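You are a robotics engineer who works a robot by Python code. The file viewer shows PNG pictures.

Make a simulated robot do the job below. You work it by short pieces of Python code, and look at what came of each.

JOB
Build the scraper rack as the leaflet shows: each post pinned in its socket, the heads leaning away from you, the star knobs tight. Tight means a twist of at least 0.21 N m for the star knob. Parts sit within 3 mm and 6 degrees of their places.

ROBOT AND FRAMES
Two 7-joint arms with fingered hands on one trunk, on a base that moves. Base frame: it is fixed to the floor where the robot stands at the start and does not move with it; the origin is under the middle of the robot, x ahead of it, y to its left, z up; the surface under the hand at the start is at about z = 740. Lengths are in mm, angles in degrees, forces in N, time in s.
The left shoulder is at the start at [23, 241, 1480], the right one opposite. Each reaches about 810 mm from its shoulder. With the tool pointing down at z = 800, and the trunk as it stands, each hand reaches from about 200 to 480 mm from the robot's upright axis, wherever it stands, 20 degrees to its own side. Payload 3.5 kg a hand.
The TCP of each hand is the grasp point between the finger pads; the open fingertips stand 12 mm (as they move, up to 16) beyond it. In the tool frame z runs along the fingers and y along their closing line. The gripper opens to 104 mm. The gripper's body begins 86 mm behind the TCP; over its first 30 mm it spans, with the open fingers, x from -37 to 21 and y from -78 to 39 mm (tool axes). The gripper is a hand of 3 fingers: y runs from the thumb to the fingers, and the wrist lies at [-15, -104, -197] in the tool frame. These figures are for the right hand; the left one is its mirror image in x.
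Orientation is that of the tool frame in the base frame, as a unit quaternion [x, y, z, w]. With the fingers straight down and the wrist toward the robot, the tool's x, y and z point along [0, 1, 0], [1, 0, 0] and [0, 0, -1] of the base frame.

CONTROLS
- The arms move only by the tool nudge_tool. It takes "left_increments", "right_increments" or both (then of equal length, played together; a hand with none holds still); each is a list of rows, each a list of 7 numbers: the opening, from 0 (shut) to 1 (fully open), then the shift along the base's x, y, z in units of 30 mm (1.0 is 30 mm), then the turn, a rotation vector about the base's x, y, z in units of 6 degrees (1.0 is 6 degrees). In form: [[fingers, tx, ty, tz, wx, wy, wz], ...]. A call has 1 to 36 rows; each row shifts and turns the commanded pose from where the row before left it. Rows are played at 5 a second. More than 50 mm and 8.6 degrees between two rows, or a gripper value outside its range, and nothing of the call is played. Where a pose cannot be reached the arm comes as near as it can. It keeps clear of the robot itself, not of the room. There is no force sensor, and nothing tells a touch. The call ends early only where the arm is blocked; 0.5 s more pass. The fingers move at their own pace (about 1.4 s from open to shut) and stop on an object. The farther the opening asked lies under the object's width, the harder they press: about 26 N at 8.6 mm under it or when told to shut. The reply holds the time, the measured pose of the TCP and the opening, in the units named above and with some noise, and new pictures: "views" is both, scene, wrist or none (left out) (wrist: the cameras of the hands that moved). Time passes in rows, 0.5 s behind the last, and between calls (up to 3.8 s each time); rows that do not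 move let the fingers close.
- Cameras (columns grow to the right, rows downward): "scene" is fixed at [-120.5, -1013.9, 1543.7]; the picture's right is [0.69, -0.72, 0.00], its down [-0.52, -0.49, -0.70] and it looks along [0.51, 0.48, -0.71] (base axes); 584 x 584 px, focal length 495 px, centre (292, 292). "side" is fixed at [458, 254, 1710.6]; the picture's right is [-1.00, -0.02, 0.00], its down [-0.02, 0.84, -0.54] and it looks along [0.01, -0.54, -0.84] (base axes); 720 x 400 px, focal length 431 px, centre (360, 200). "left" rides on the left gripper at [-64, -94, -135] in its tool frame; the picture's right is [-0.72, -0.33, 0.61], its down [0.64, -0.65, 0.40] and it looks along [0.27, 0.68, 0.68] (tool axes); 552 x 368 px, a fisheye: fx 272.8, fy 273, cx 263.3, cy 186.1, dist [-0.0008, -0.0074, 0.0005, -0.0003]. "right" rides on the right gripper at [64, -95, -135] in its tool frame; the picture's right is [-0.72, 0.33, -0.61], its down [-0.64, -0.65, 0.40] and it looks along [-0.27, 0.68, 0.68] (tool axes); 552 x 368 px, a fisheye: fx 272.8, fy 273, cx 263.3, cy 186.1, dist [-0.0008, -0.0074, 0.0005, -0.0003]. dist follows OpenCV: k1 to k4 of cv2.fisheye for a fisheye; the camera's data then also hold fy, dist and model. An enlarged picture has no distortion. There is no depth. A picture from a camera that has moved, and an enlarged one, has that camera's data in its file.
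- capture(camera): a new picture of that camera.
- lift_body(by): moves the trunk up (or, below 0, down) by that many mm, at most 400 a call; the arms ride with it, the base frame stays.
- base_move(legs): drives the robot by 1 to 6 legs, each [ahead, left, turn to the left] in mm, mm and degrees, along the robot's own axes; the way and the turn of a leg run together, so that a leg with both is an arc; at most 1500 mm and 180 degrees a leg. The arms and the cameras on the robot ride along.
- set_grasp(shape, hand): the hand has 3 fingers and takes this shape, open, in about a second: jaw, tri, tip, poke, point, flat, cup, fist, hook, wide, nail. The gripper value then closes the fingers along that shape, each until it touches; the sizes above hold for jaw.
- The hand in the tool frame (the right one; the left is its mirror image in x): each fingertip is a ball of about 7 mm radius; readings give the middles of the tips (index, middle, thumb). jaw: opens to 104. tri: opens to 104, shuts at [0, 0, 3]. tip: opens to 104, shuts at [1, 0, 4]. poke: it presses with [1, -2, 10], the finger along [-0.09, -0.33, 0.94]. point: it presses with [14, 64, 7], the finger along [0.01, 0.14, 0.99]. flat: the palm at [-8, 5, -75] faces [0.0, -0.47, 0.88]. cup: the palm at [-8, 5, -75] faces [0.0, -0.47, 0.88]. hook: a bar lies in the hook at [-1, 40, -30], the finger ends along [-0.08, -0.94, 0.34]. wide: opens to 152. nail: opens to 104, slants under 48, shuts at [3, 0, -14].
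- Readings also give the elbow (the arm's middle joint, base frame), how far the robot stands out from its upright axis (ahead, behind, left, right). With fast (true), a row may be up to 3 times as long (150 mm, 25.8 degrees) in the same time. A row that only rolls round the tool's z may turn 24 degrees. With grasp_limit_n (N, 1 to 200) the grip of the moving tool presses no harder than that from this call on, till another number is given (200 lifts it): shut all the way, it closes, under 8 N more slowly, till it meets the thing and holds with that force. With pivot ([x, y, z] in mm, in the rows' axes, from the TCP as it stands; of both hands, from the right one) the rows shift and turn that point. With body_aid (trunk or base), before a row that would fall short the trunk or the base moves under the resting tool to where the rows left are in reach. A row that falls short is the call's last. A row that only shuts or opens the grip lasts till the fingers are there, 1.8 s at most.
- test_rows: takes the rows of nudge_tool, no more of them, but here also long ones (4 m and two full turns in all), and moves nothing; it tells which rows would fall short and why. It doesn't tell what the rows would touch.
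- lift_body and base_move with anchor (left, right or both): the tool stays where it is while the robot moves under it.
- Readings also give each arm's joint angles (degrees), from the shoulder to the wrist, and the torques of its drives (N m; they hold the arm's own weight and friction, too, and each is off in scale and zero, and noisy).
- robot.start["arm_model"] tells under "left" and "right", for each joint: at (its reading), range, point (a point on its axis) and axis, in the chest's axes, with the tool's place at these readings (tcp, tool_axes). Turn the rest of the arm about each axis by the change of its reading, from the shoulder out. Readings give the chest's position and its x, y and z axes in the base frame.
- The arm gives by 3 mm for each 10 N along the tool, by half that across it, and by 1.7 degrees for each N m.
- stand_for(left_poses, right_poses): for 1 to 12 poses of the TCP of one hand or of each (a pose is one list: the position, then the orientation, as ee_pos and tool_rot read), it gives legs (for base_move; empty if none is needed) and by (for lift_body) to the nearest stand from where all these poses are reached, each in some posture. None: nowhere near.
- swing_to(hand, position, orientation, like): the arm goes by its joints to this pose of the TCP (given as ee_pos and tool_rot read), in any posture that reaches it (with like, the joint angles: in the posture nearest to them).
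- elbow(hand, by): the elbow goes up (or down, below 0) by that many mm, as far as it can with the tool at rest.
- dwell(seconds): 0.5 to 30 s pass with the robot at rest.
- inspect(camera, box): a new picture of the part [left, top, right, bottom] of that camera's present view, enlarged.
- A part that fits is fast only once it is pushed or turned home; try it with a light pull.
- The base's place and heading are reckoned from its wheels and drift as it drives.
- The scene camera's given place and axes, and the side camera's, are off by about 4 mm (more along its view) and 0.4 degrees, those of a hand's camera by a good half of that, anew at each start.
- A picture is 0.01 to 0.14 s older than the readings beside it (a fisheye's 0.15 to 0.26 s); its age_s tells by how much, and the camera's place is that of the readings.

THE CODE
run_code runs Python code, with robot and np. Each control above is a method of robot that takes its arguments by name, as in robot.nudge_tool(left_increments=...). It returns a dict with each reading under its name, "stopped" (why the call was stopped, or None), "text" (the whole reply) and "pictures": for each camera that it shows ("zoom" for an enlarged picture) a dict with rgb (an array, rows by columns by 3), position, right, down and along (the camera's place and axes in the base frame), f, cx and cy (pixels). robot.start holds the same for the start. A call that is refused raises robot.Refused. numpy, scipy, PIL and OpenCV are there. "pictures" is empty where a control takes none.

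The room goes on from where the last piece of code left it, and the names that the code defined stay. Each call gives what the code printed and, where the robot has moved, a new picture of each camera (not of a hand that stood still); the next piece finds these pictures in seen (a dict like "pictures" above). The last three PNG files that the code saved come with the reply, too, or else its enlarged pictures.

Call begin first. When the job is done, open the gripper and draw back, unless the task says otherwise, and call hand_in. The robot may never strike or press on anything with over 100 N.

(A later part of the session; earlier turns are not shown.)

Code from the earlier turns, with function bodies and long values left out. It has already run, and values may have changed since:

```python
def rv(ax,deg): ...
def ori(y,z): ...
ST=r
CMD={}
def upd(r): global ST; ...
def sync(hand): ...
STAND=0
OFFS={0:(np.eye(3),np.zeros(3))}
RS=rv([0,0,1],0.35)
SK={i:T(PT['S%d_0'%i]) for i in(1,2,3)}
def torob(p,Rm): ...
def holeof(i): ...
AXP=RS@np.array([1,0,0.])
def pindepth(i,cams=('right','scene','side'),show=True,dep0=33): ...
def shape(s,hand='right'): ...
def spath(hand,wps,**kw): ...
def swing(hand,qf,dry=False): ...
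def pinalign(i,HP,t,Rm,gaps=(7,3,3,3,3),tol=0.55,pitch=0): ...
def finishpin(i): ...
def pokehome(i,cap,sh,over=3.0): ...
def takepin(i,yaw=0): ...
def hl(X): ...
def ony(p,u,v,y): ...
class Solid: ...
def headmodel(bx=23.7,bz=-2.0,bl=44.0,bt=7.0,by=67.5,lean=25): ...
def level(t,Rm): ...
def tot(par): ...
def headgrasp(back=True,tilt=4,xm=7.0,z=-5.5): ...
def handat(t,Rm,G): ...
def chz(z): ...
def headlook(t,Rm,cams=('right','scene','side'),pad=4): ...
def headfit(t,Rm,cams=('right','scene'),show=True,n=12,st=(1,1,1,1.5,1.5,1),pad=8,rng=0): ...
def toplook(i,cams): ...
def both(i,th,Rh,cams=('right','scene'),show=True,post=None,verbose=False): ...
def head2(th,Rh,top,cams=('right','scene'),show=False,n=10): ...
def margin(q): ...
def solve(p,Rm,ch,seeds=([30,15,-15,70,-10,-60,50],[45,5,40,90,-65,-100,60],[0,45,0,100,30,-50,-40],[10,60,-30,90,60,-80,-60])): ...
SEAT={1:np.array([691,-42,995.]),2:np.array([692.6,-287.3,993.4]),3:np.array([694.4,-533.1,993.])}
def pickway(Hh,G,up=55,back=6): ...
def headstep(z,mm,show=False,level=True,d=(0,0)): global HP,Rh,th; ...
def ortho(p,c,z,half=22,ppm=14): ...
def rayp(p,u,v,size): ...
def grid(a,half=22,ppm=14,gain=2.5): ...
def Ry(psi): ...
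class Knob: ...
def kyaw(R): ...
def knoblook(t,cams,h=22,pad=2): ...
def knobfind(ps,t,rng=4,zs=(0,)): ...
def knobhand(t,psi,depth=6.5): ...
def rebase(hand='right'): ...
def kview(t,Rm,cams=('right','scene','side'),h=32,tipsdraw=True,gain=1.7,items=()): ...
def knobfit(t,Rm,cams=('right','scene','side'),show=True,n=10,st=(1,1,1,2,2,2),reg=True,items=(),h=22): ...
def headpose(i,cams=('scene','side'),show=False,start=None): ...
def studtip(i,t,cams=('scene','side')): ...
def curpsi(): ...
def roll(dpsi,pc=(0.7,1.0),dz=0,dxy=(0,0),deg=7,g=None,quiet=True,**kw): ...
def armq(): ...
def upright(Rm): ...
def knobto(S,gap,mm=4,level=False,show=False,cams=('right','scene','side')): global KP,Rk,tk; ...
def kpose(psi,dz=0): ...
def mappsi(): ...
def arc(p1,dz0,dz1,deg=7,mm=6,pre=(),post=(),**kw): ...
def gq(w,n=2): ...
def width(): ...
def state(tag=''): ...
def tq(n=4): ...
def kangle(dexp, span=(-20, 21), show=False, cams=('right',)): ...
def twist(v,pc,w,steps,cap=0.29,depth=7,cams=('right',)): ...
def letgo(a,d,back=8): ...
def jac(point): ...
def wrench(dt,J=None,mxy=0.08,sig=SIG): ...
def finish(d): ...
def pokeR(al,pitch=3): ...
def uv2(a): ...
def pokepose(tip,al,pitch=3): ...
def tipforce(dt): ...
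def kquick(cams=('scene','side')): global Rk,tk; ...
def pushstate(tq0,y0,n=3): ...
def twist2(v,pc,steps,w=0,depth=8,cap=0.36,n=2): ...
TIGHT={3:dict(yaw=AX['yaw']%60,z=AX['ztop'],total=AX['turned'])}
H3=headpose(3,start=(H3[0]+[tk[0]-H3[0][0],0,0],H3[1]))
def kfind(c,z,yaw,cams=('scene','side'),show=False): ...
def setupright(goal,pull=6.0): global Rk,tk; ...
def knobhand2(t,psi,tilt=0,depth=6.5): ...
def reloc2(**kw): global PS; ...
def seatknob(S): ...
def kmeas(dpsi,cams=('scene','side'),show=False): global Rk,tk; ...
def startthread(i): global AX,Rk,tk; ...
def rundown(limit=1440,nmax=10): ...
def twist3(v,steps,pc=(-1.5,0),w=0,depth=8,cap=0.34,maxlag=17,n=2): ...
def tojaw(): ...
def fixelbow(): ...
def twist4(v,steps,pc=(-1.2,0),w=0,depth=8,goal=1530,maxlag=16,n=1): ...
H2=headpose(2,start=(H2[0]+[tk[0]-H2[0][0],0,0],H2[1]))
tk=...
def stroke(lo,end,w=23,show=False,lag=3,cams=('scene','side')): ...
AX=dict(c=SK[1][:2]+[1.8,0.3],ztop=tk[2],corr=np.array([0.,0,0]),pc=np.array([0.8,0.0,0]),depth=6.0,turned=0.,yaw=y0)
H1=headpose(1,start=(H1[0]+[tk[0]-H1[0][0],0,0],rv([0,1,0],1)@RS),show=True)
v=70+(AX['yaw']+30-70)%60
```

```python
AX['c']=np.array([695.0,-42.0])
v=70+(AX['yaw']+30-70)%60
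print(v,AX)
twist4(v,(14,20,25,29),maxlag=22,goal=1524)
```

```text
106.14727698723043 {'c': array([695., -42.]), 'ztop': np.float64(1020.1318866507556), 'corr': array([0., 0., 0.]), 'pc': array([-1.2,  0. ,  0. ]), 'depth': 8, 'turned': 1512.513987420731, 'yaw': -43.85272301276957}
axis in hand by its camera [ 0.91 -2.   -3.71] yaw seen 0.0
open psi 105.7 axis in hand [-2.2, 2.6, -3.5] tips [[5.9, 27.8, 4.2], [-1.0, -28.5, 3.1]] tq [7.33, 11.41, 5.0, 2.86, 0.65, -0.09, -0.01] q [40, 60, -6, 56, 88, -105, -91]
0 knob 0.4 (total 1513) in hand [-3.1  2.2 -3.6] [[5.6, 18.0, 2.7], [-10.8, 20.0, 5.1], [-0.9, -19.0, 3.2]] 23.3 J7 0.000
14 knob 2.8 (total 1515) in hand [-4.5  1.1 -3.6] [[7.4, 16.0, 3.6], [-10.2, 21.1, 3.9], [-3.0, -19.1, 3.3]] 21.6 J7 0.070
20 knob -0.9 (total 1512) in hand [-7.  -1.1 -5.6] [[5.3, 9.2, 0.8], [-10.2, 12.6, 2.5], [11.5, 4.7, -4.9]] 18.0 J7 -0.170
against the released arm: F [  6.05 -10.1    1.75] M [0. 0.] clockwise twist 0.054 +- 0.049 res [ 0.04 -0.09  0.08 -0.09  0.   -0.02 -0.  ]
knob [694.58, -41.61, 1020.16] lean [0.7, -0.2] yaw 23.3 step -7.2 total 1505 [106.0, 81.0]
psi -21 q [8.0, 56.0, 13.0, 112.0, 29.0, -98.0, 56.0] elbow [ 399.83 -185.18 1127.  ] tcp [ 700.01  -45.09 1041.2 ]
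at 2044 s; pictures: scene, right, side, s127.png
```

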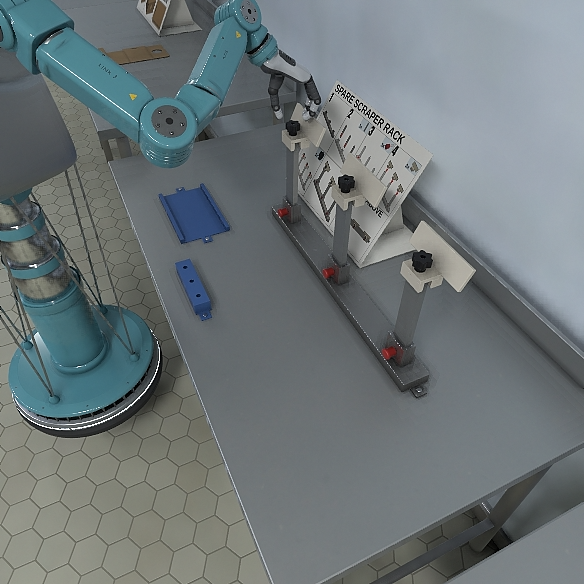

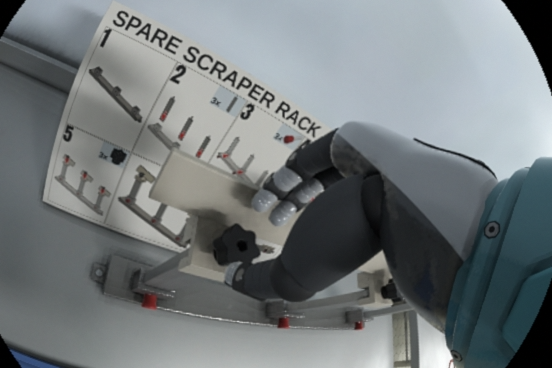

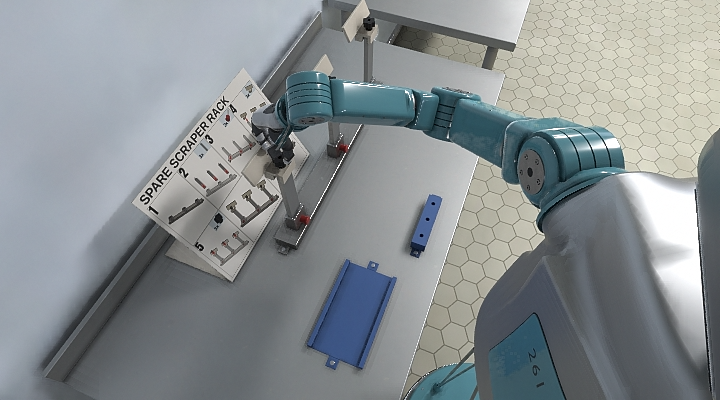

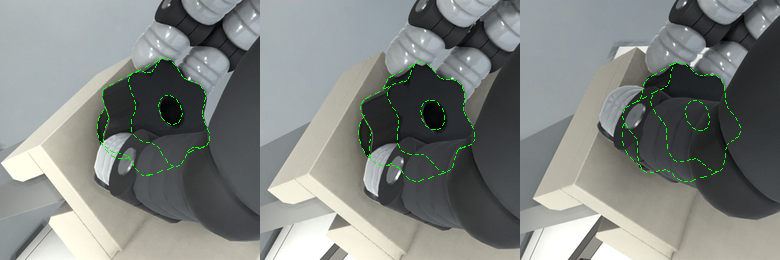

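```python
AX['c']=np.array([695.2,-41.9])
v=70+(AX['yaw']+30-70)%60
print(v,AX)
twist4(v,(11,16,20,24,28,32),pc=(1.0,0),depth=9,maxlag=14.5,goal=1522)
```

```text
113.32830774998621 {'c': array([695.2, -41.9]), 'ztop': np.float64(1020.1593076526518), 'corr': array([0., 0., 0.]), 'pc': array([-1.2,  0. ,  0. ]), 'depth': 8, 'turned': 1505.332956657975, 'yaw': -36.67169225001379}
axis in hand by its camera [ 2.25 -0.95 -4.84] yaw seen -0.2
open psi 113.2 axis in hand [-0.5, 1.3, -5.7] tips [[5.7, 28.1, 3.9], [0.2, -29.0, 2.1]] tq [7.93, 9.96, 4.75, 2.89, 0.6, -0.13, 0.01] q [49, 60, -16, 48, 90, -108, -100]
0 knob -0.6 (total 1505) in hand [ 1.7  2.7 -5.8] [[6.5, 18.6, 4.0], [-11.0, 17.7, 3.5], [0.1, -20.0, 3.2]] 22.4 J7 -0.010
11 knob 0.9 (total 1506) in hand [-1.2  0.7 -6.4] [[6.5, 18.6, 4.0], [-12.1, 18.7, 2.9], [-2.3, -19.0, 3.0]] 21.4 J7 0.040
16 knob 1.7 (total 1507) in hand [-1.1  2.  -5.8] [[5.5, 17.3, 3.9], [-11.2, 18.2, 3.3], [-0.9, -18.6, 3.4]] 20.5 J7 0.130
20 knob 4.5 (total 1510) in hand [-0.3  1.2 -4.6] [[5.5, 17.3, 3.9], [-11.7, 17.7, 3.1], [-0.1, -19.2, 3.3]] 20.7 J7 0.170
against the released arm: F [2.39 0.18 0.56] M [0. 0.] clockwise twist 0.335 +- 0.050 res [ 0.08 -0.16  0.11 -0.14 -0.01 -0.03 -0.  ]
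knob [695.95, -41.58, 1020.05] lean [1.2, -0.1] yaw 20.7 step 2.7 total 1508 [107.0, 82.0]
psi -21 q [2.0, 68.0, 10.0, 112.0, 37.0, -90.0, 66.0] elbow [ 397.05 -213.98 1172.7 ] tcp [ 700.37  -47.1  1040.1 ]
at 2075 s; pictures: scene, side, s128.png
```

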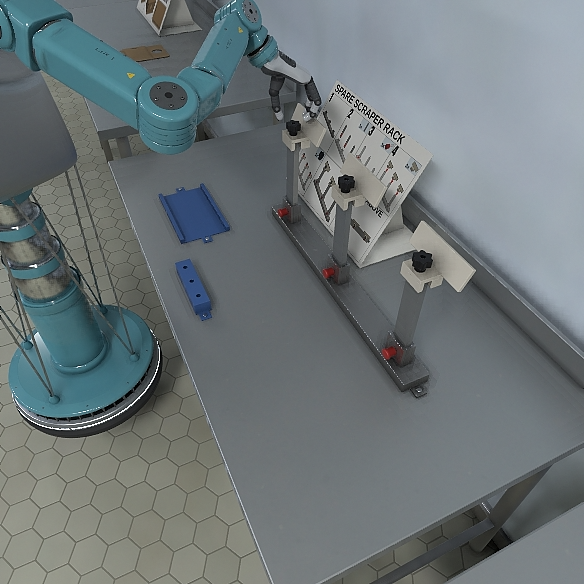

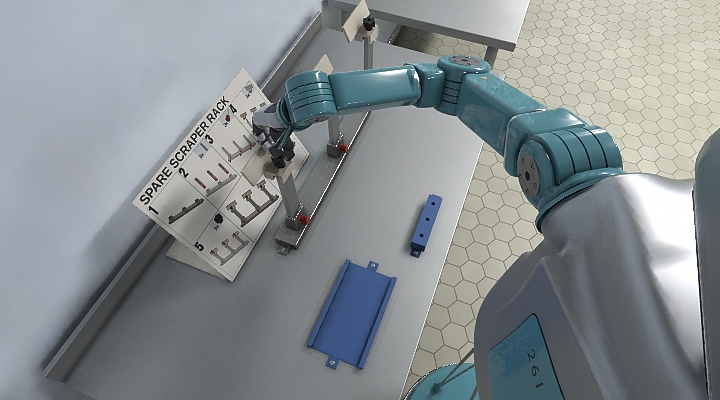

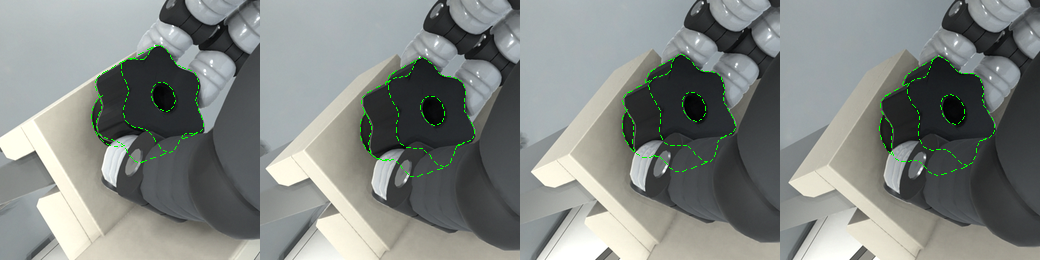

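```python
arc(30,40,40); upd(robot.elbow(hand='right',by=-90)); sync('right'); armq()
AX['c']=np.array([695.4,-41.8])
v=70+(AX['yaw']+30-70)%60
print(v,AX)
twist4(v,(13,19,23,27,31,35),pc=(1.0,0),depth=9,maxlag=18.5,goal=1519)
```

```text
psi 29 q [13.0, 45.0, 34.0, 102.0, 49.0, -95.0, -11.0] elbow [ 394.48 -146.57 1088.9 ] tcp [ 701.27  -45.56 1055.8 ]
110.6725254306102 {'c': array([695.4, -41.8]), 'ztop': np.float64(1020.0510947265112), 'corr': array([0., 0., 0.]), 'pc': array([1., 0., 0.]), 'depth': 9, 'turned': 1507.988738977351, 'yaw': -39.327474569389814}
axis in hand by its camera [ 0.16 -2.68 -4.56] yaw seen -1.3
open psi 110.6 axis in hand [1.3, 2.3, -5.0] tips [[6.1, 27.5, 4.2], [-0.5, -29.2, 3.3]] tq [8.5, 9.44, 4.28, 2.61, 0.5, -0.17, 0.0] q [47, 59, -12, 49, 88, -107, -98]
0 knob -0.7 (total 1507) in hand [ 1.1 -0.8 -4. ] [[6.4, 19.0, 4.1], [-10.8, 16.9, 2.9], [0.2, -19.5, 3.2]] 21.7 J7 0.010
13 knob 0.6 (total 1509) in hand [ 1.   1.7 -4.9] [[9.0, 19.0, 3.7], [-10.8, 16.9, 2.9], [-1.2, -18.7, 3.0]] 19.8 J7 0.110
19 knob 2.0 (total 1510) in hand [ 0.6  0.1 -5.7] [[7.1, 17.8, 4.8], [-10.8, 16.9, 2.9], [-1.2, -18.7, 3.0]] 20.5 J7 0.170
23 knob 3.7 (total 1512) in hand [ 0.2  0.3 -5.3] [[7.6, 18.0, 3.9], [-11.2, 17.3, 3.2], [-0.1, -18.9, 3.4]] 20.5 J7 0.190
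against the released arm: F [ 2.6  -0.39  0.64] M [-0. -0.] clockwise twist 0.346 +- 0.050 res [-0.25  0.11  0.07  0.15  0.01  0.04  0.  ]
knob [696.0, -41.85, 1020.07] lean [1.0, -0.2] yaw 16.8 step 3.9 total 1512 [106.0, 81.0]
psi -20 q [6.0, 60.0, 13.0, 112.0, 32.0, -95.0, 58.0] elbow [ 398.37 -195.42 1141.4 ] tcp [ 700.61  -46.9  1041.2 ]
at 2108 s; pictures: scene, side, s129.png
```

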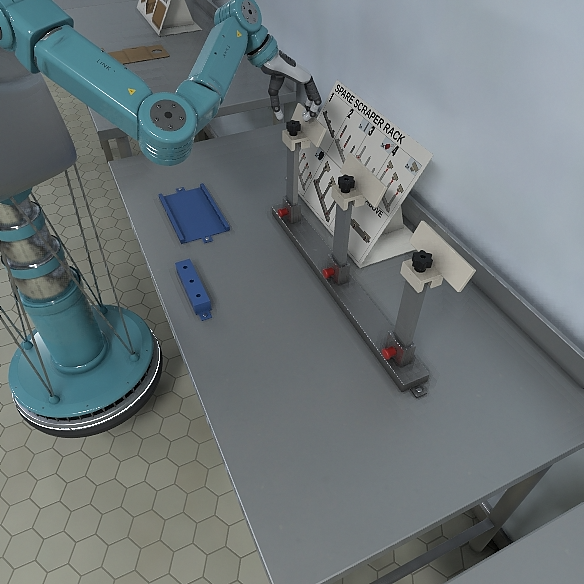

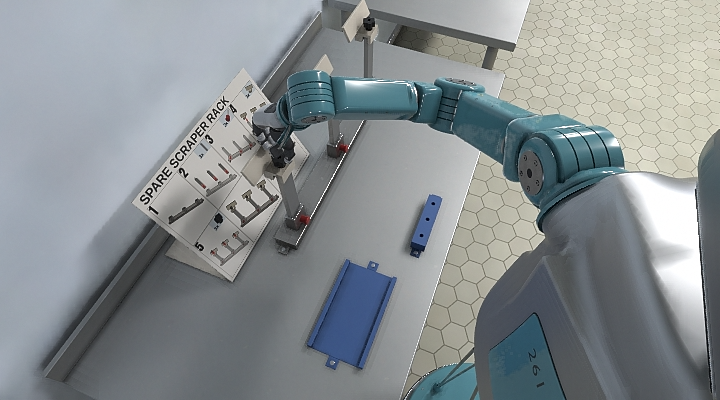

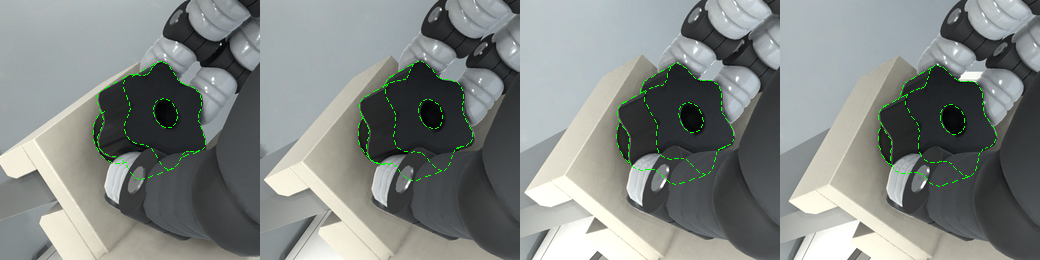

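```python
TIGHT[1]=dict(yaw=AX['yaw']%60,z=AX['ztop'],total=AX['turned'])
print(tk)
setupright([691.3,-42.0],pull=6.5)
armq()
```

```text
[ 696.    -41.85 1020.07]
F [-1.99  0.54 -0.48] M [ 0.02 -0.  ] clockwise twist -0.004 +- 0.049 res [-0.42  0.09  0.41 -0.47  0.2   0.03 -0.03]
pulled psi 106.3 axis in hand [-2.2, 0.4, -4.5] tips [[6.6, 19.8, 4.1], [-0.8, -21.9, 2.7]] tq [6.83, 10.84, 4.61, 2.76, 0.76, -0.43, 0.1] q [35, 61, -3, 60, 91, -104, -89]
F [-0.12  0.28 -0.25] M [ 0.01 -0.01] clockwise twist 0.004 +- 0.049 res [-0.9   0.53  0.23  0.19  0.22  0.13 -0.02]
held psi 106.4 axis in hand [-2.8, 0.0, -4.1] tips [[6.6, 19.8, 4.1], [0.2, -21.3, 3.6]] tq [7.51, 11.31, 4.87, 2.82, 0.64, -0.05, 0.01] q [38, 61, -5, 58, 90, -104, -90]
knob [691.77, -41.72, 1020.06] lean [-0.2, -0.2] yaw 16.4 [106.0, 89.0]
psi -31 q [11.0, 65.0, 3.0, 112.0, 33.0, -100.0, 74.0] elbow [ 409.29 -197.26 1168.2 ] tcp [ 695.41  -44.31 1045.  ]
at 2134 s; pictures: scene, right, side, s130.png
```

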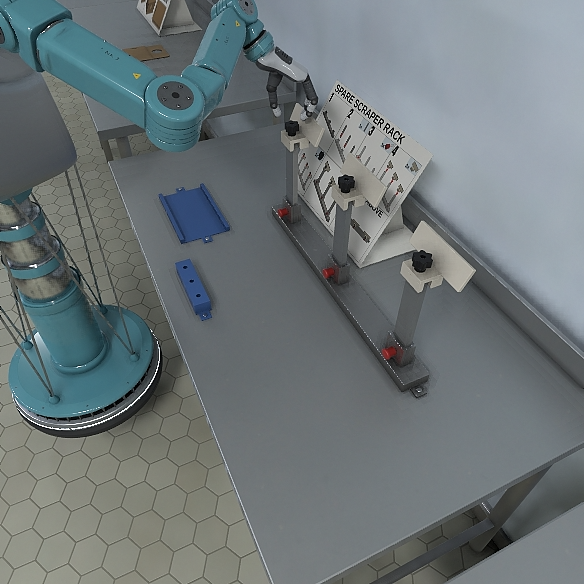

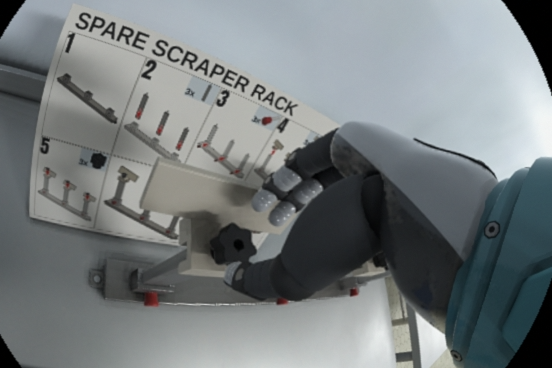

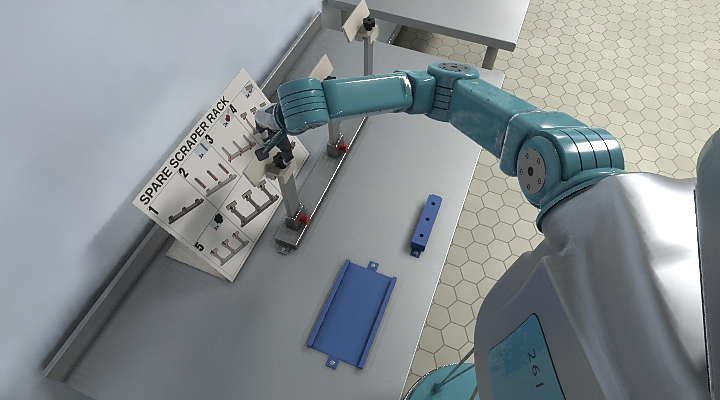

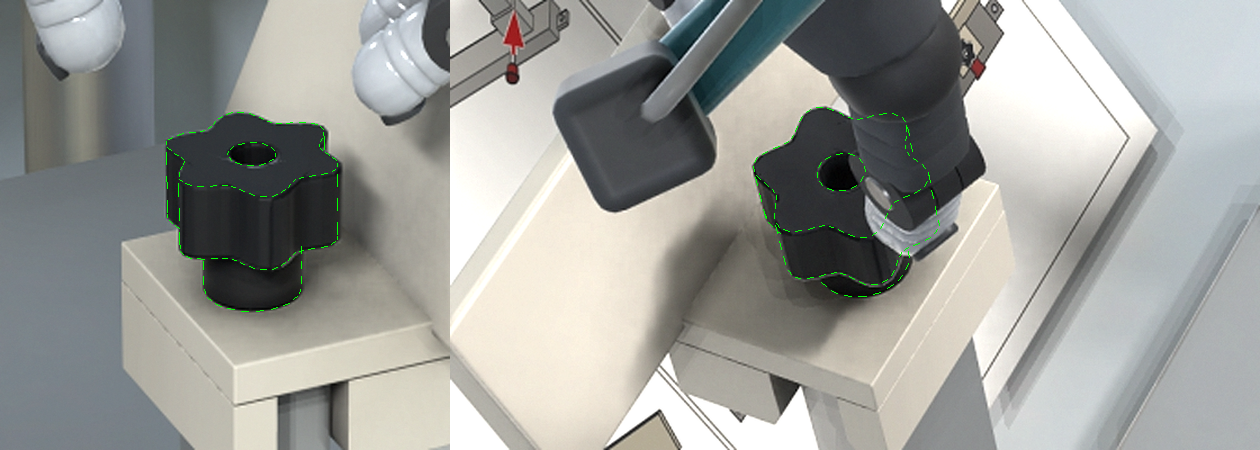

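```python
sync('right')
p1,R1=kpose(-30,75)
spath('right',[(p1,R1)],quiet=True)
wps=[torob(np.array([600,-30,1090.]),Ry(0)),torob(np.array([520,-20,1060.]),Ry(20)),torob(np.array([470,-20,960.]),Ry(20))]
r=spath('right',wps,test=True)
print(r if not isinstance(r,dict) else r.get('text'))
```

```text
10 right hand would fall short: row 7, 8, 9, 10 (row 7: joint 4 at its end (1 is at the shoulder); short by 21.0 mm and 4.0 degrees; the last pose is in reach with the trunk moved by 50.0 mm; with body_aid the robot looks for a place from which the rows are in reach)
False
at 2135 s; pictures: scene, right, side
```

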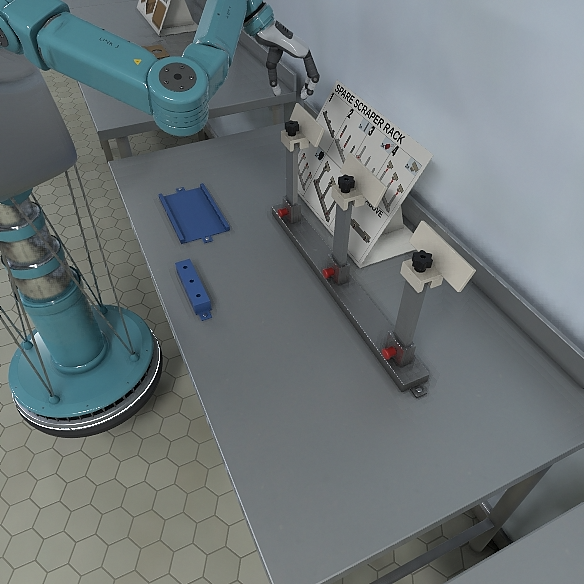

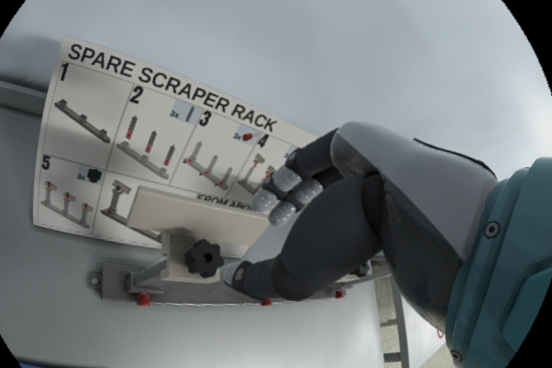

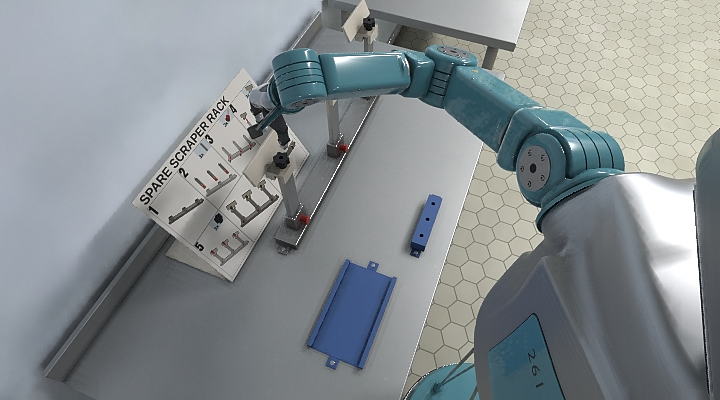

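```python
for wps in ([torob(np.array([610,-60,1090.]),Ry(20)),torob(np.array([560,-90,1040.]),Ry(30)),torob(np.array([540,-100,920.]),Ry(30))],
            [torob(np.array([610,-40,1090.]),Ry(30)),torob(np.array([560,-40,1040.]),Ry(45)),torob(np.array([540,-40,920.]),Ry(45))]):
    ok=spath('right',wps,test=True)
    print(ok)
    if ok: break
if ok:
    spath('right',wps,quiet=True); armq()
    upd(robot.elbow(hand='right',by=-60)); sync('right'); armq()
```

```text
13 every row is in reach
True
psi 29 q [-30.0, 24.0, 51.0, 121.0, 56.0, -73.0, -21.0] elbow [ 190.36 -185.1  1053.7 ] tcp [ 545.14 -103.21  920.8 ]
psi 29 q [-8.0, 9.0, 61.0, 121.0, 44.0, -94.0, -39.0] elbow [227.85 -79.87 998.1 ] tcp [ 543.78 -103.85  921.2 ]
at 2143 s; pictures: scene, right, side
```

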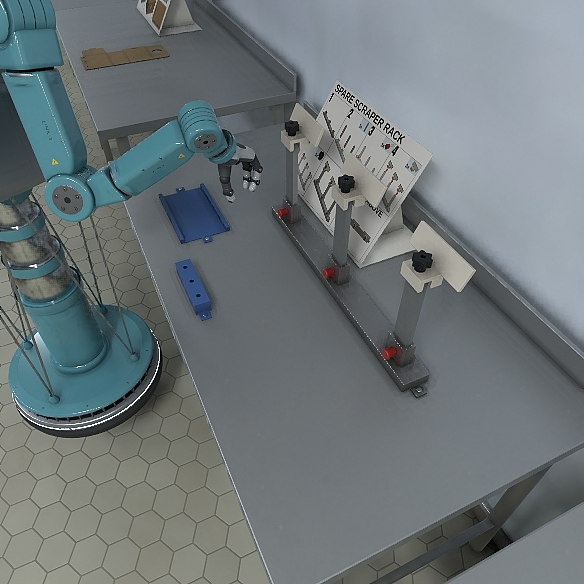

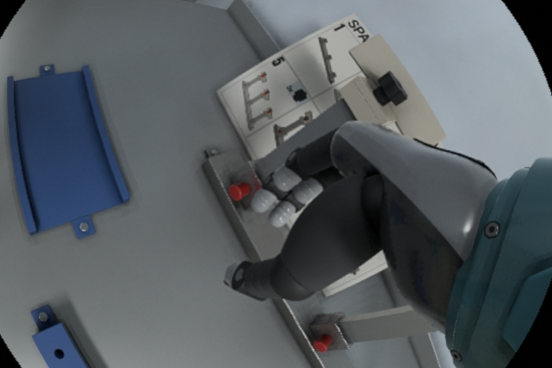

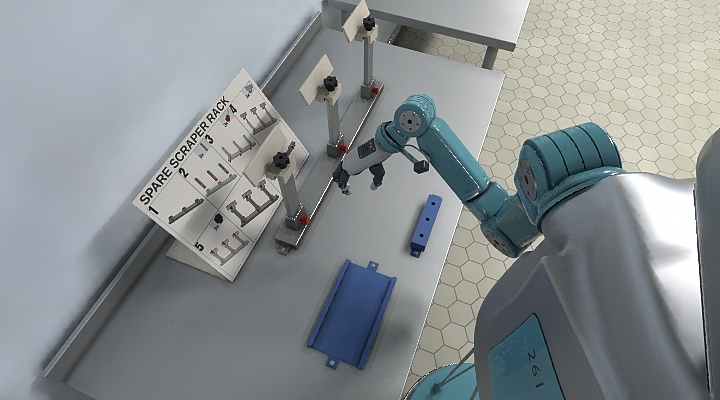

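```python
upd(robot.dwell(seconds=3))
KF={}
for i,(c,z,y) in {1:((691.8,-41.7),1020.06,16.4),2:((693.6,-286.7),1019.7,10.3),3:((695.4,-532.0),1018.9,59.1)}.items():
    KF[i]=kfind(np.array(c),z,y)
    print('   off the socket axis',np.round(KF[i][0][:2]-np.array(SK[i])[:2],2))
HF={}
for i,H in ((1,H1),(2,H2),(3,H3)):
    HF[i]=headpose(i,start=(SEAT[i]+[0.5,0,0.],RS)); print('   off its seat',np.round(HF[i][0]-SEAT[i],2))
for i in (1,2,3):
    pindepth(i,cams=('scene','side'),dep0=35,show=True)
```

```text
knob [691.66, -41.81, 1020.1] lean [-0.4, -0.2] yaw 16.5 [105.0, 100.0]
   off the socket axis [0.8  0.14]
knob [693.49, -286.69, 1019.62] lean [-0.5, -0.1] yaw 10.5 [102.0, 104.0]
   off the socket axis [1.01 0.32]
knob [695.22, -532.04, 1018.92] lean [-0.5, -0.0] yaw 59.7 [103.0, 103.0]
   off the socket axis [1.14 0.52]
head 1 [692.11, -41.75, 994.41] rot [-0.26, -0.04, -0.75] [90.0, 100.0]
   off its seat [ 1.11  0.25 -0.59]
head 2 [693.88, -286.19, 994.14] rot [-0.18, -0.05, -0.8] [89.0, 102.0]
   off its seat [1.28 1.11 0.74]
head 3 [695.78, -531.88, 993.31] rot [-0.06, 0.3, -0.5] [95.0, 95.0]
   off its seat [1.38 1.22 0.31]
pin 1 knob face - hole [-1.68, -0.5, -0.46] axis [2.2, 2.5] [47.14 47.59]
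pin 2 knob face - hole [-0.9, -0.63, -1.23] axis [1.1, 2.2] [45.09 47.92]
pin 3 knob face - hole [-0.73, -0.14, -0.68] axis [0.7, 0.6] [45.52 47.8 ]
at 2146 s; pictures: scene, side, s131.png, s132.png, s133.png
```

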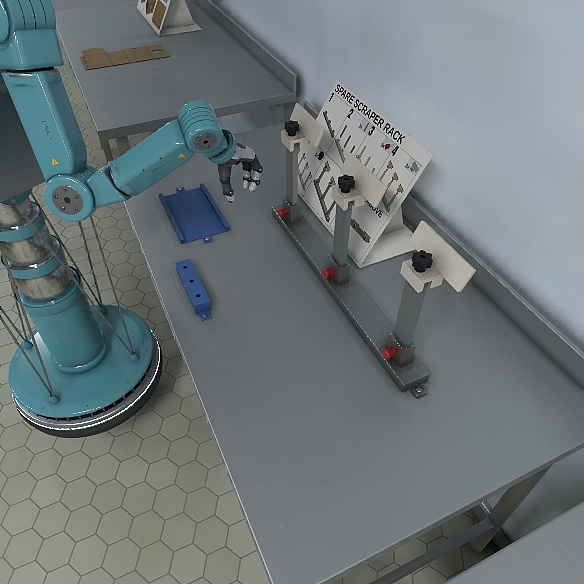

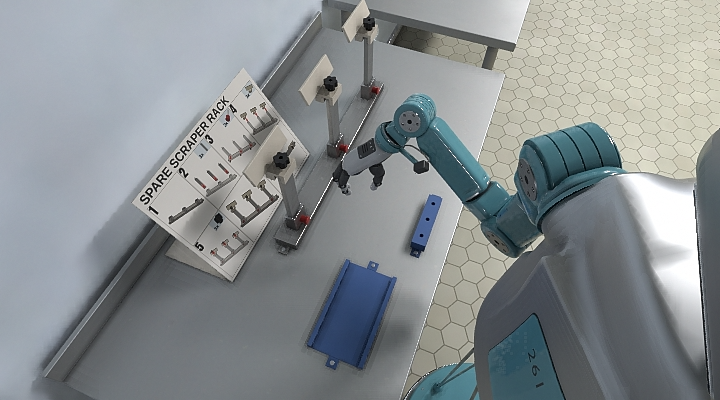

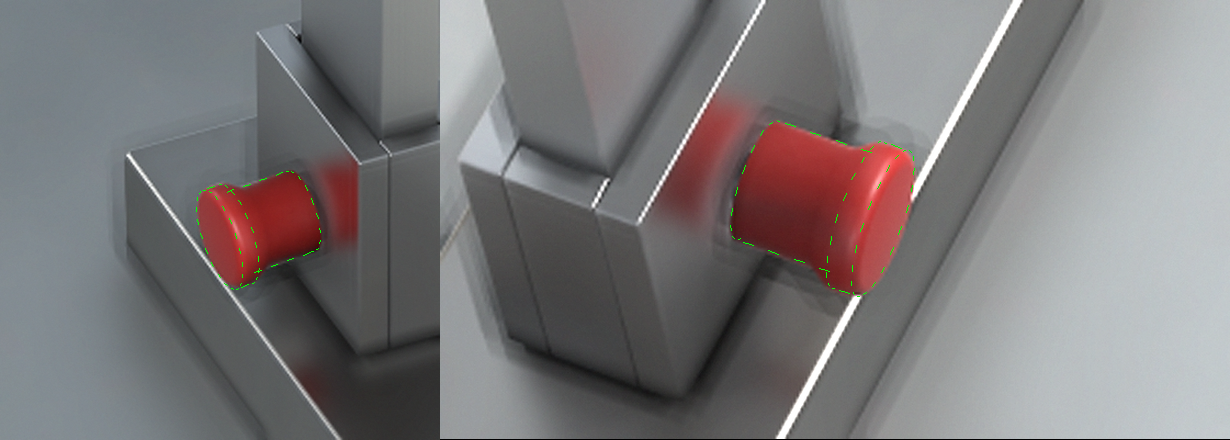

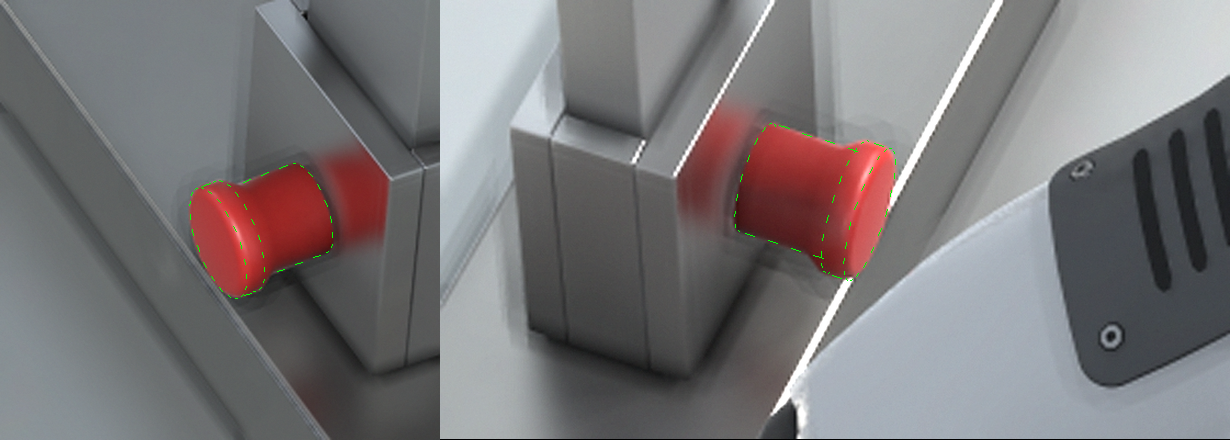

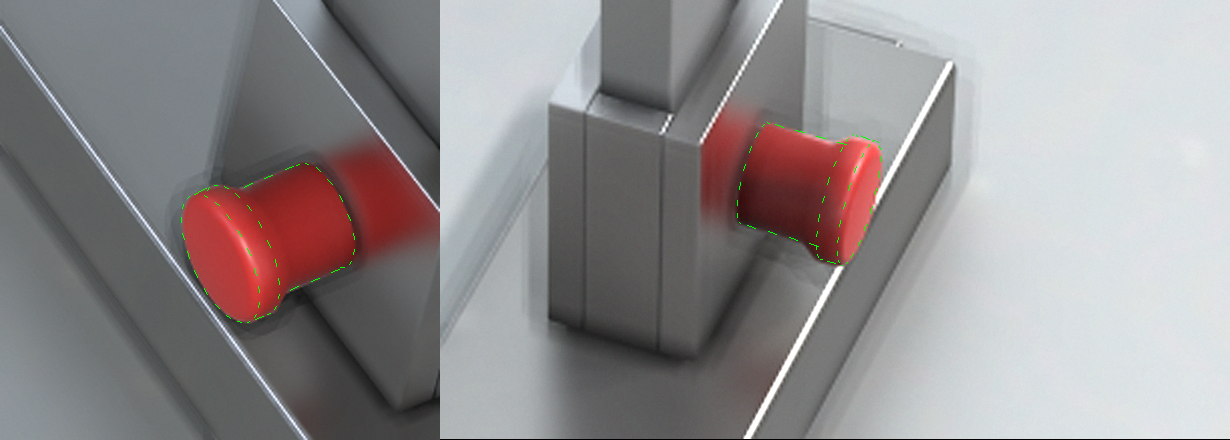

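```python
cap=holeof(1)+[-21.7,-0.5,-0.5]
Rp=rv([0,0,1],8)@rv([0,1,0],24)@ori([0,-1,0],[1,0,0]); ft=np.array([2.5,-0.5,3.2])
print(np.round(Rp,2), cap, OFFS[STAND])
pp,Rpp=torob(cap-AXP*11.5-Rp@ft,Rp)
print(pp)
print(spath('right',[torob(np.array([560,-70,880.]),Rp),torob(cap-AXP*40-Rp@ft+[0,0,15],Rp),(pp,Rpp)],test=True))
```

```text
[[ 0.4   0.14  0.9 ]
 [ 0.06 -0.99  0.13]
 [ 0.91  0.   -0.41]] [655.31 -42.53 788.59] (array([[ 1.  , -0.01,  0.  ],
       [ 0.01,  1.  ,  0.  ],
       [ 0.  ,  0.  ,  1.  ]]), array([-5.63, -5.09, -1.08]))
[645.06 -46.86 788.69]
20 every row is in reach
True
at 2146 s; pictures: scene, side
```

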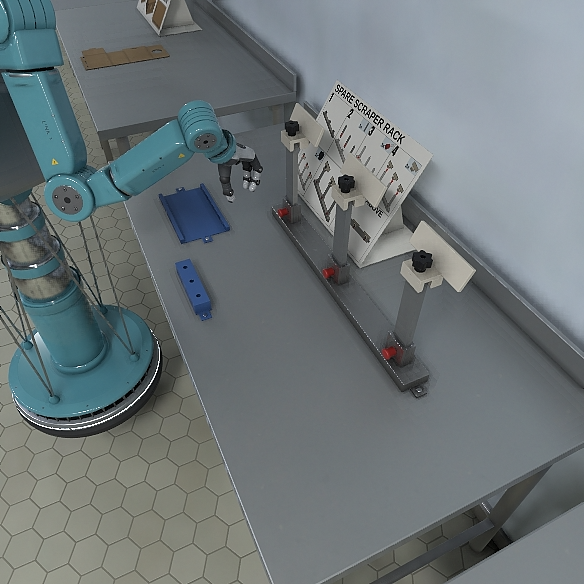

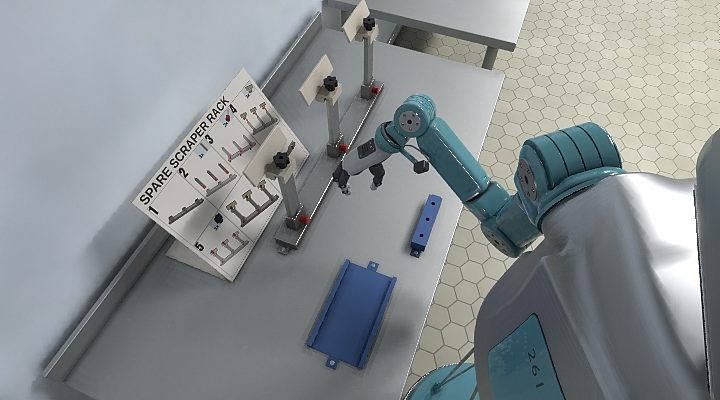

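```python
shape('poke'); sync('right')
wps=[torob(np.array([555,-75,895.]),Rp)]
if spath('right',wps,test=True):
    spath('right',wps,quiet=True)
armq(); print(ST['right_fingertips'])
```

```text
right p=[ 543.93 -103.68  921.2 ] w=0.2 q=[-8, 9, 61, 121, 44, -94, -39] tq=[0.92, 7.25, 2.53, 4.3, 0.37, 0.34, 0.0] zc=1287.1 | err=[0.15 0.17 0.  ] rot=[0.0, 0.0, 0.0]
[[0.9, 5.5, 4.9], [-8.9, -4.1, -46.0], [9.6, 1.2, -39.1]]
16 every row is in reach
psi -83 q [68.0, -21.0, 147.0, 118.0, 60.0, -61.0, -44.0] elbow [ 387.62  220.64 1141.6 ] tcp [560.37 -73.82 896.9 ]
[[2.1, 1.1, 3.2], [-8.8, -3.8, -46.8], [6.0, -3.2, -41.2]]
at 2154 s; pictures: scene, right, side
```

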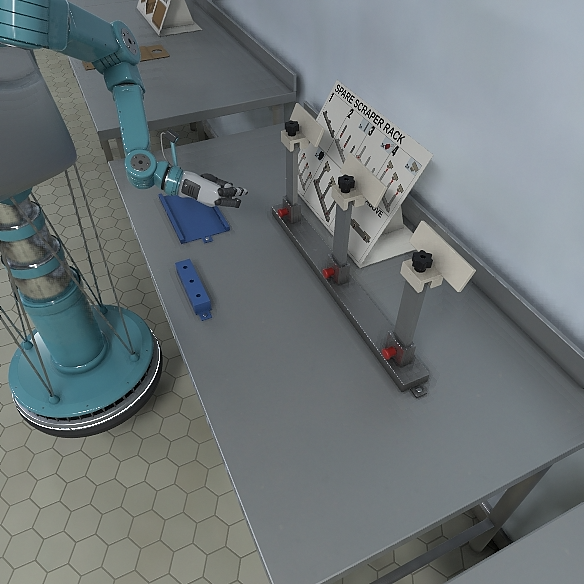

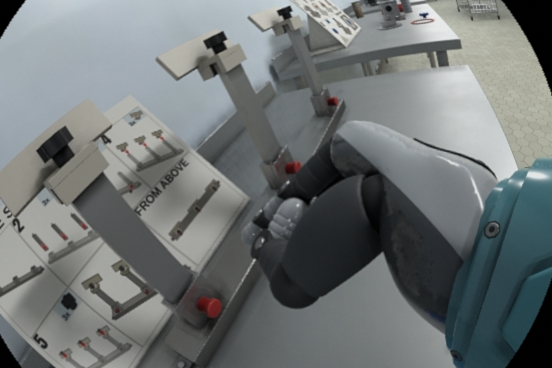

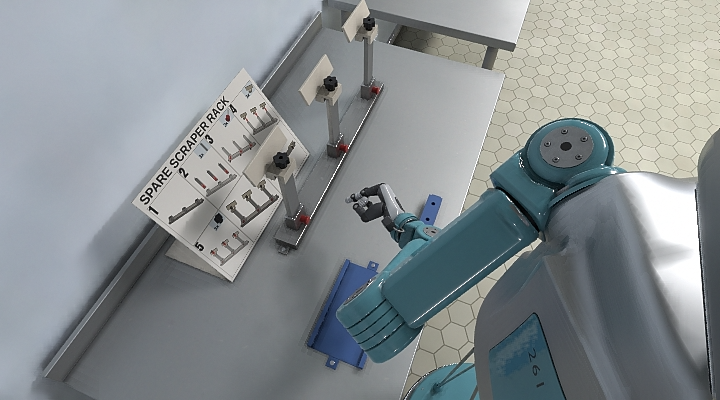

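```python
wps=[torob(cap-AXP*60-Rp@ft+[0,0,30],Rp),torob(cap-AXP*42-Rp@ft+[0,0,12],Rp)]
if spath('right',wps,test=True):
    spath('right',wps,mm=12,quiet=True); upd(robot.dwell(seconds=0.5)); armq()
    cap1,sh1=pindepth(1,dep0=34,show=True); print(cap1,sh1)
```

```text
4 every row is in reach
psi -83 q [61.0, -14.0, 147.0, 87.0, 71.0, -54.0, -67.0] elbow [ 397.01  185.44 1101.4 ] tcp [614.23 -44.34 801.5 ]
pin 1 knob face - hole [-1.6, -0.67, -0.82] axis [2.2, 2.6] [17.72 47.2  47.39]
[655.45 -43.61 787.37] [-0.59  0.5  -3.64]
at 2157 s; pictures: scene, right, side, s134.png
```

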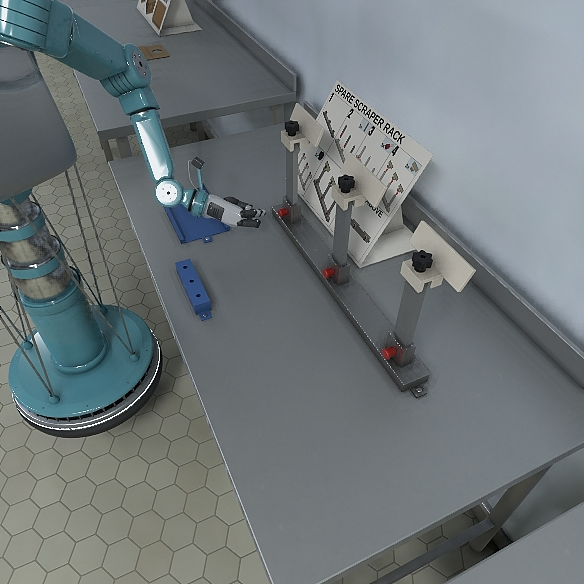

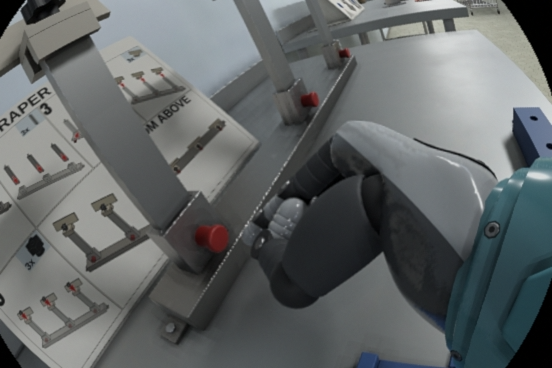

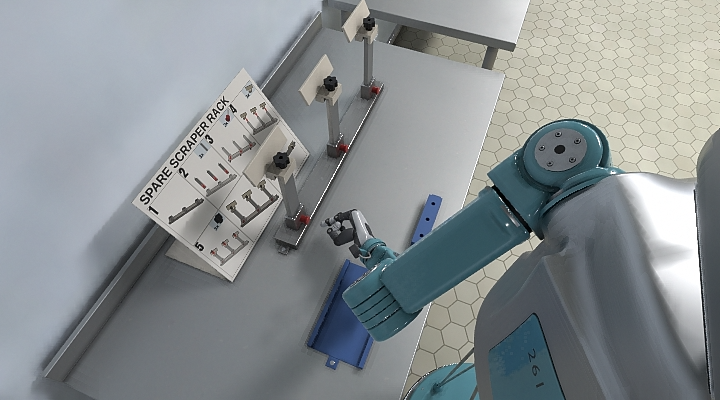

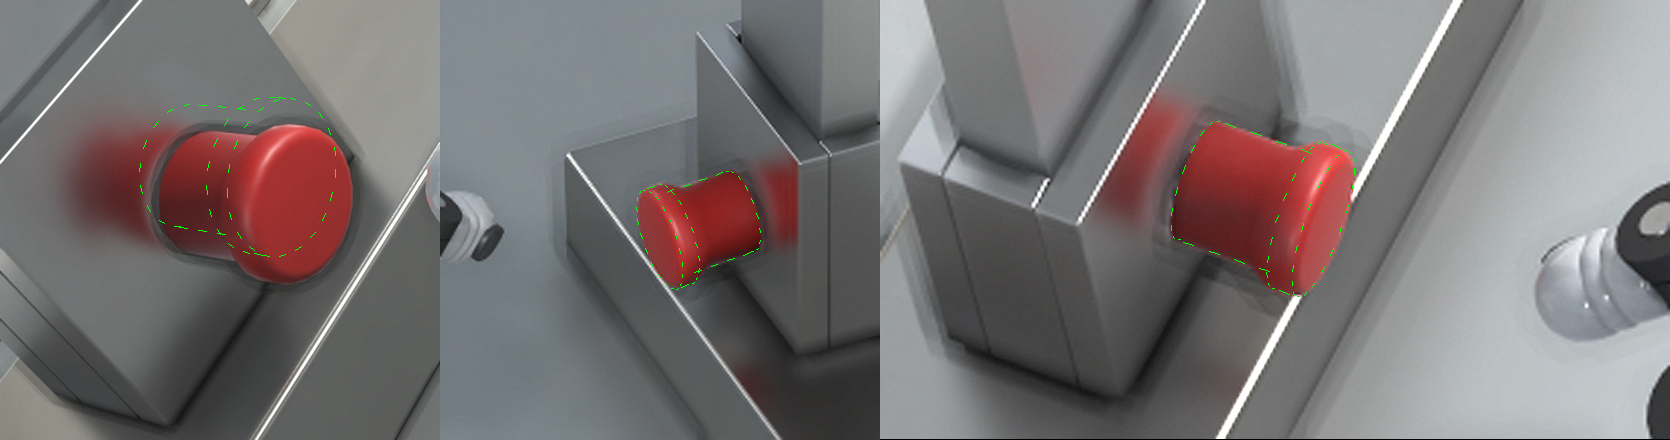

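```python
t0_=tq(2)
r=pokehome(1,cap1,np.zeros(3),over=3.0)
pindepth(1,cams=('scene','side'),dep0=35,show=True)
armq()
```

```text
settled [645.33 -46.43 787.2 ] off [ 0.15  1.5  -0.27] [-0.19, 0.05, 0.06] cmd-off [-0.2  -3.37  1.13]
right p=[651.81 -49.26 787.3 ] w=0.2 q=[60, -9, 146, 78, 71, -51, -74] tq=[11.46, 1.12, -4.22, -0.22, -0.1, -1.24, 0.03] zc=1285.3 | err=[-2.89  0.6  -1.03] rot=[-0.39, 0.29, -0.15]
[1.4, -0.1, 2.5]
pin 1 knob face - hole [-0.15, -0.14, -0.52] axis [-0.3, -0.2] [43.26 46.8  45.62]
pin 1 knob face - hole [-0.24, -0.22, -0.46] axis [0.1, 1.0] [47.33 45.53]
psi -83 q [60.0, -9.0, 146.0, 78.0, 71.0, -51.0, -74.0] elbow [ 412.64  163.11 1096.4 ] tcp [651.63 -48.8  787.4 ]
at 2164 s; pictures: scene, right, side, s135.png, s136.png
```

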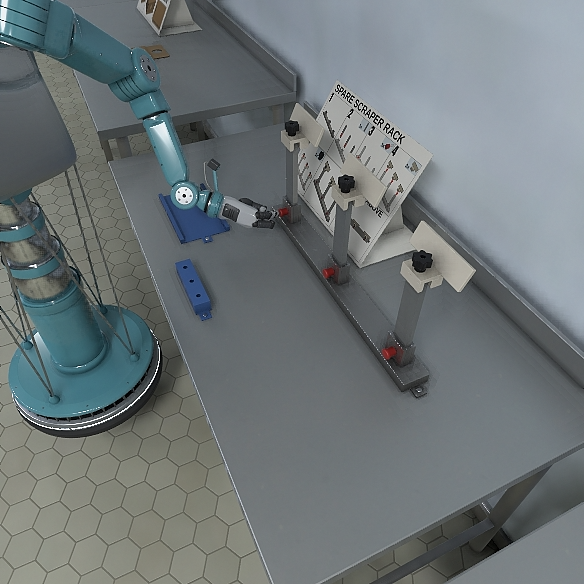

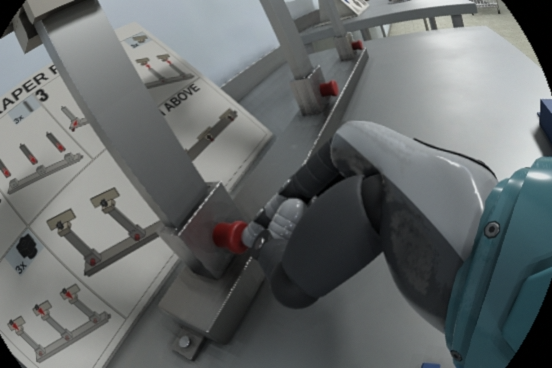

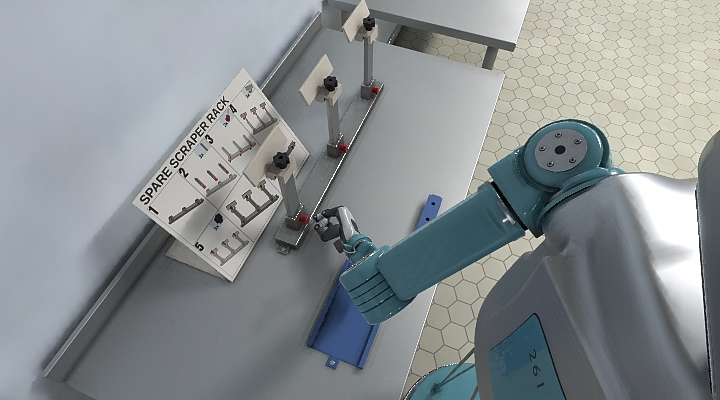

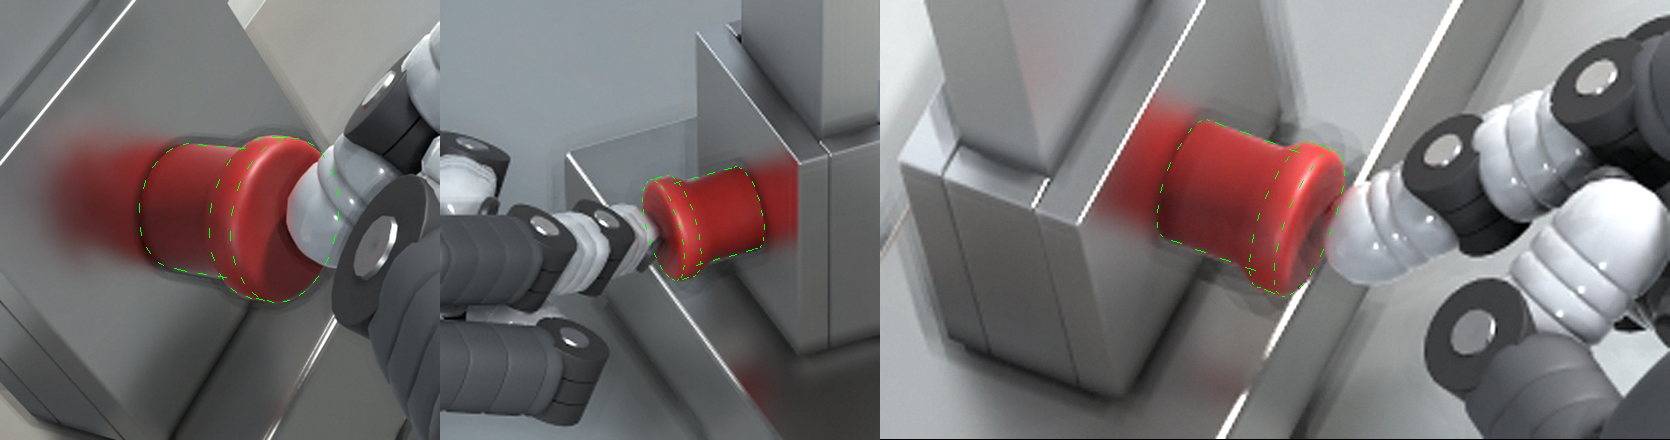

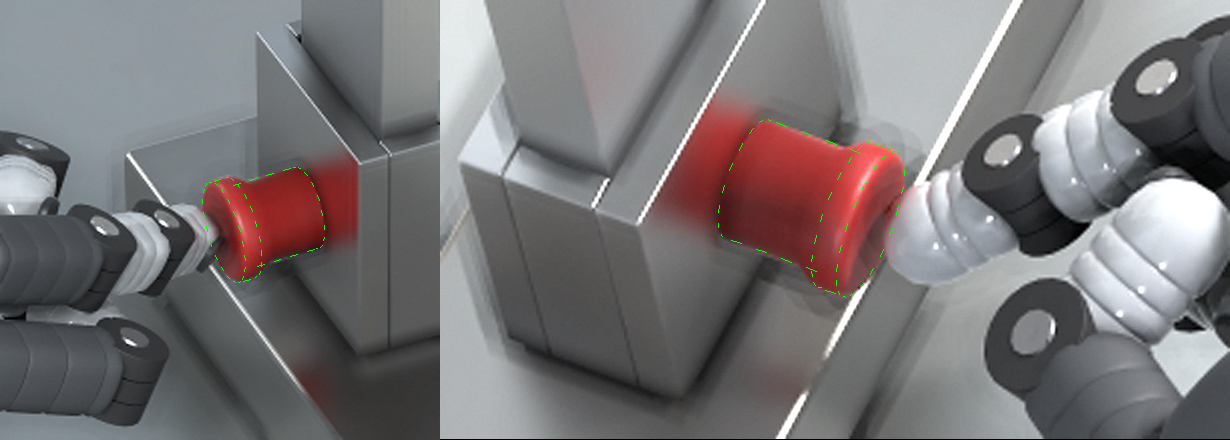

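```python
ax=OFFS[STAND][0].T@AXP
spath('right',[(CMD['right'][0]-ax*12,None)],mm=3,quiet=True)
spath('right',[(CMD['right'][0]-ax*45+[0,0,30],None)],mm=10,quiet=True); upd(robot.dwell(seconds=2))
for i in (1,2,3): pindepth(i,cams=('scene','side'),dep0=35,show=False)
KF[1]=kfind(np.array((691.8,-41.7)),1020.06,16.4); print(np.round(KF[1][0][:2]-SK[1][:2],2))
for i in (2,3):
    c_=holeof(i)+[-20.9,-0.5,-0.5]
    print(i,spath('right',[torob(c_-AXP*60-Rp@ft+[0,0,40],Rp),torob(c_-AXP*5-Rp@ft,Rp)],test=True))
```

```text
pin 1 knob face - hole [-0.71, -0.78, -1.2] axis [0.6, 2.2] [47.1  46.06]
pin 2 knob face - hole [-0.94, -0.58, -1.09] axis [1.4, 1.9] [45.59 47.82]
pin 3 knob face - hole [-0.77, -0.25, -0.63] axis [0.3, 0.7] [45.54 48.  ]
knob [691.66, -41.8, 1020.09] lean [-0.4, -0.2] yaw 16.5 [105.0, 100.0]
[0.79 0.15]
9 every row is in reach
2 True
15 right hand would fall short: row 12, 13, 14, 15 (row 12: the arm is stretched; short by 31.0 mm and 0.0 degrees; the last pose is in reach with the trunk moved by -200.0 mm; with body_aid the robot looks for a place from which the rows are in reach)
3 False
at 2169 s; pictures: scene, right, side, 3472_zoom.png, 3473_zoom.png, 3474_zoom.png
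```

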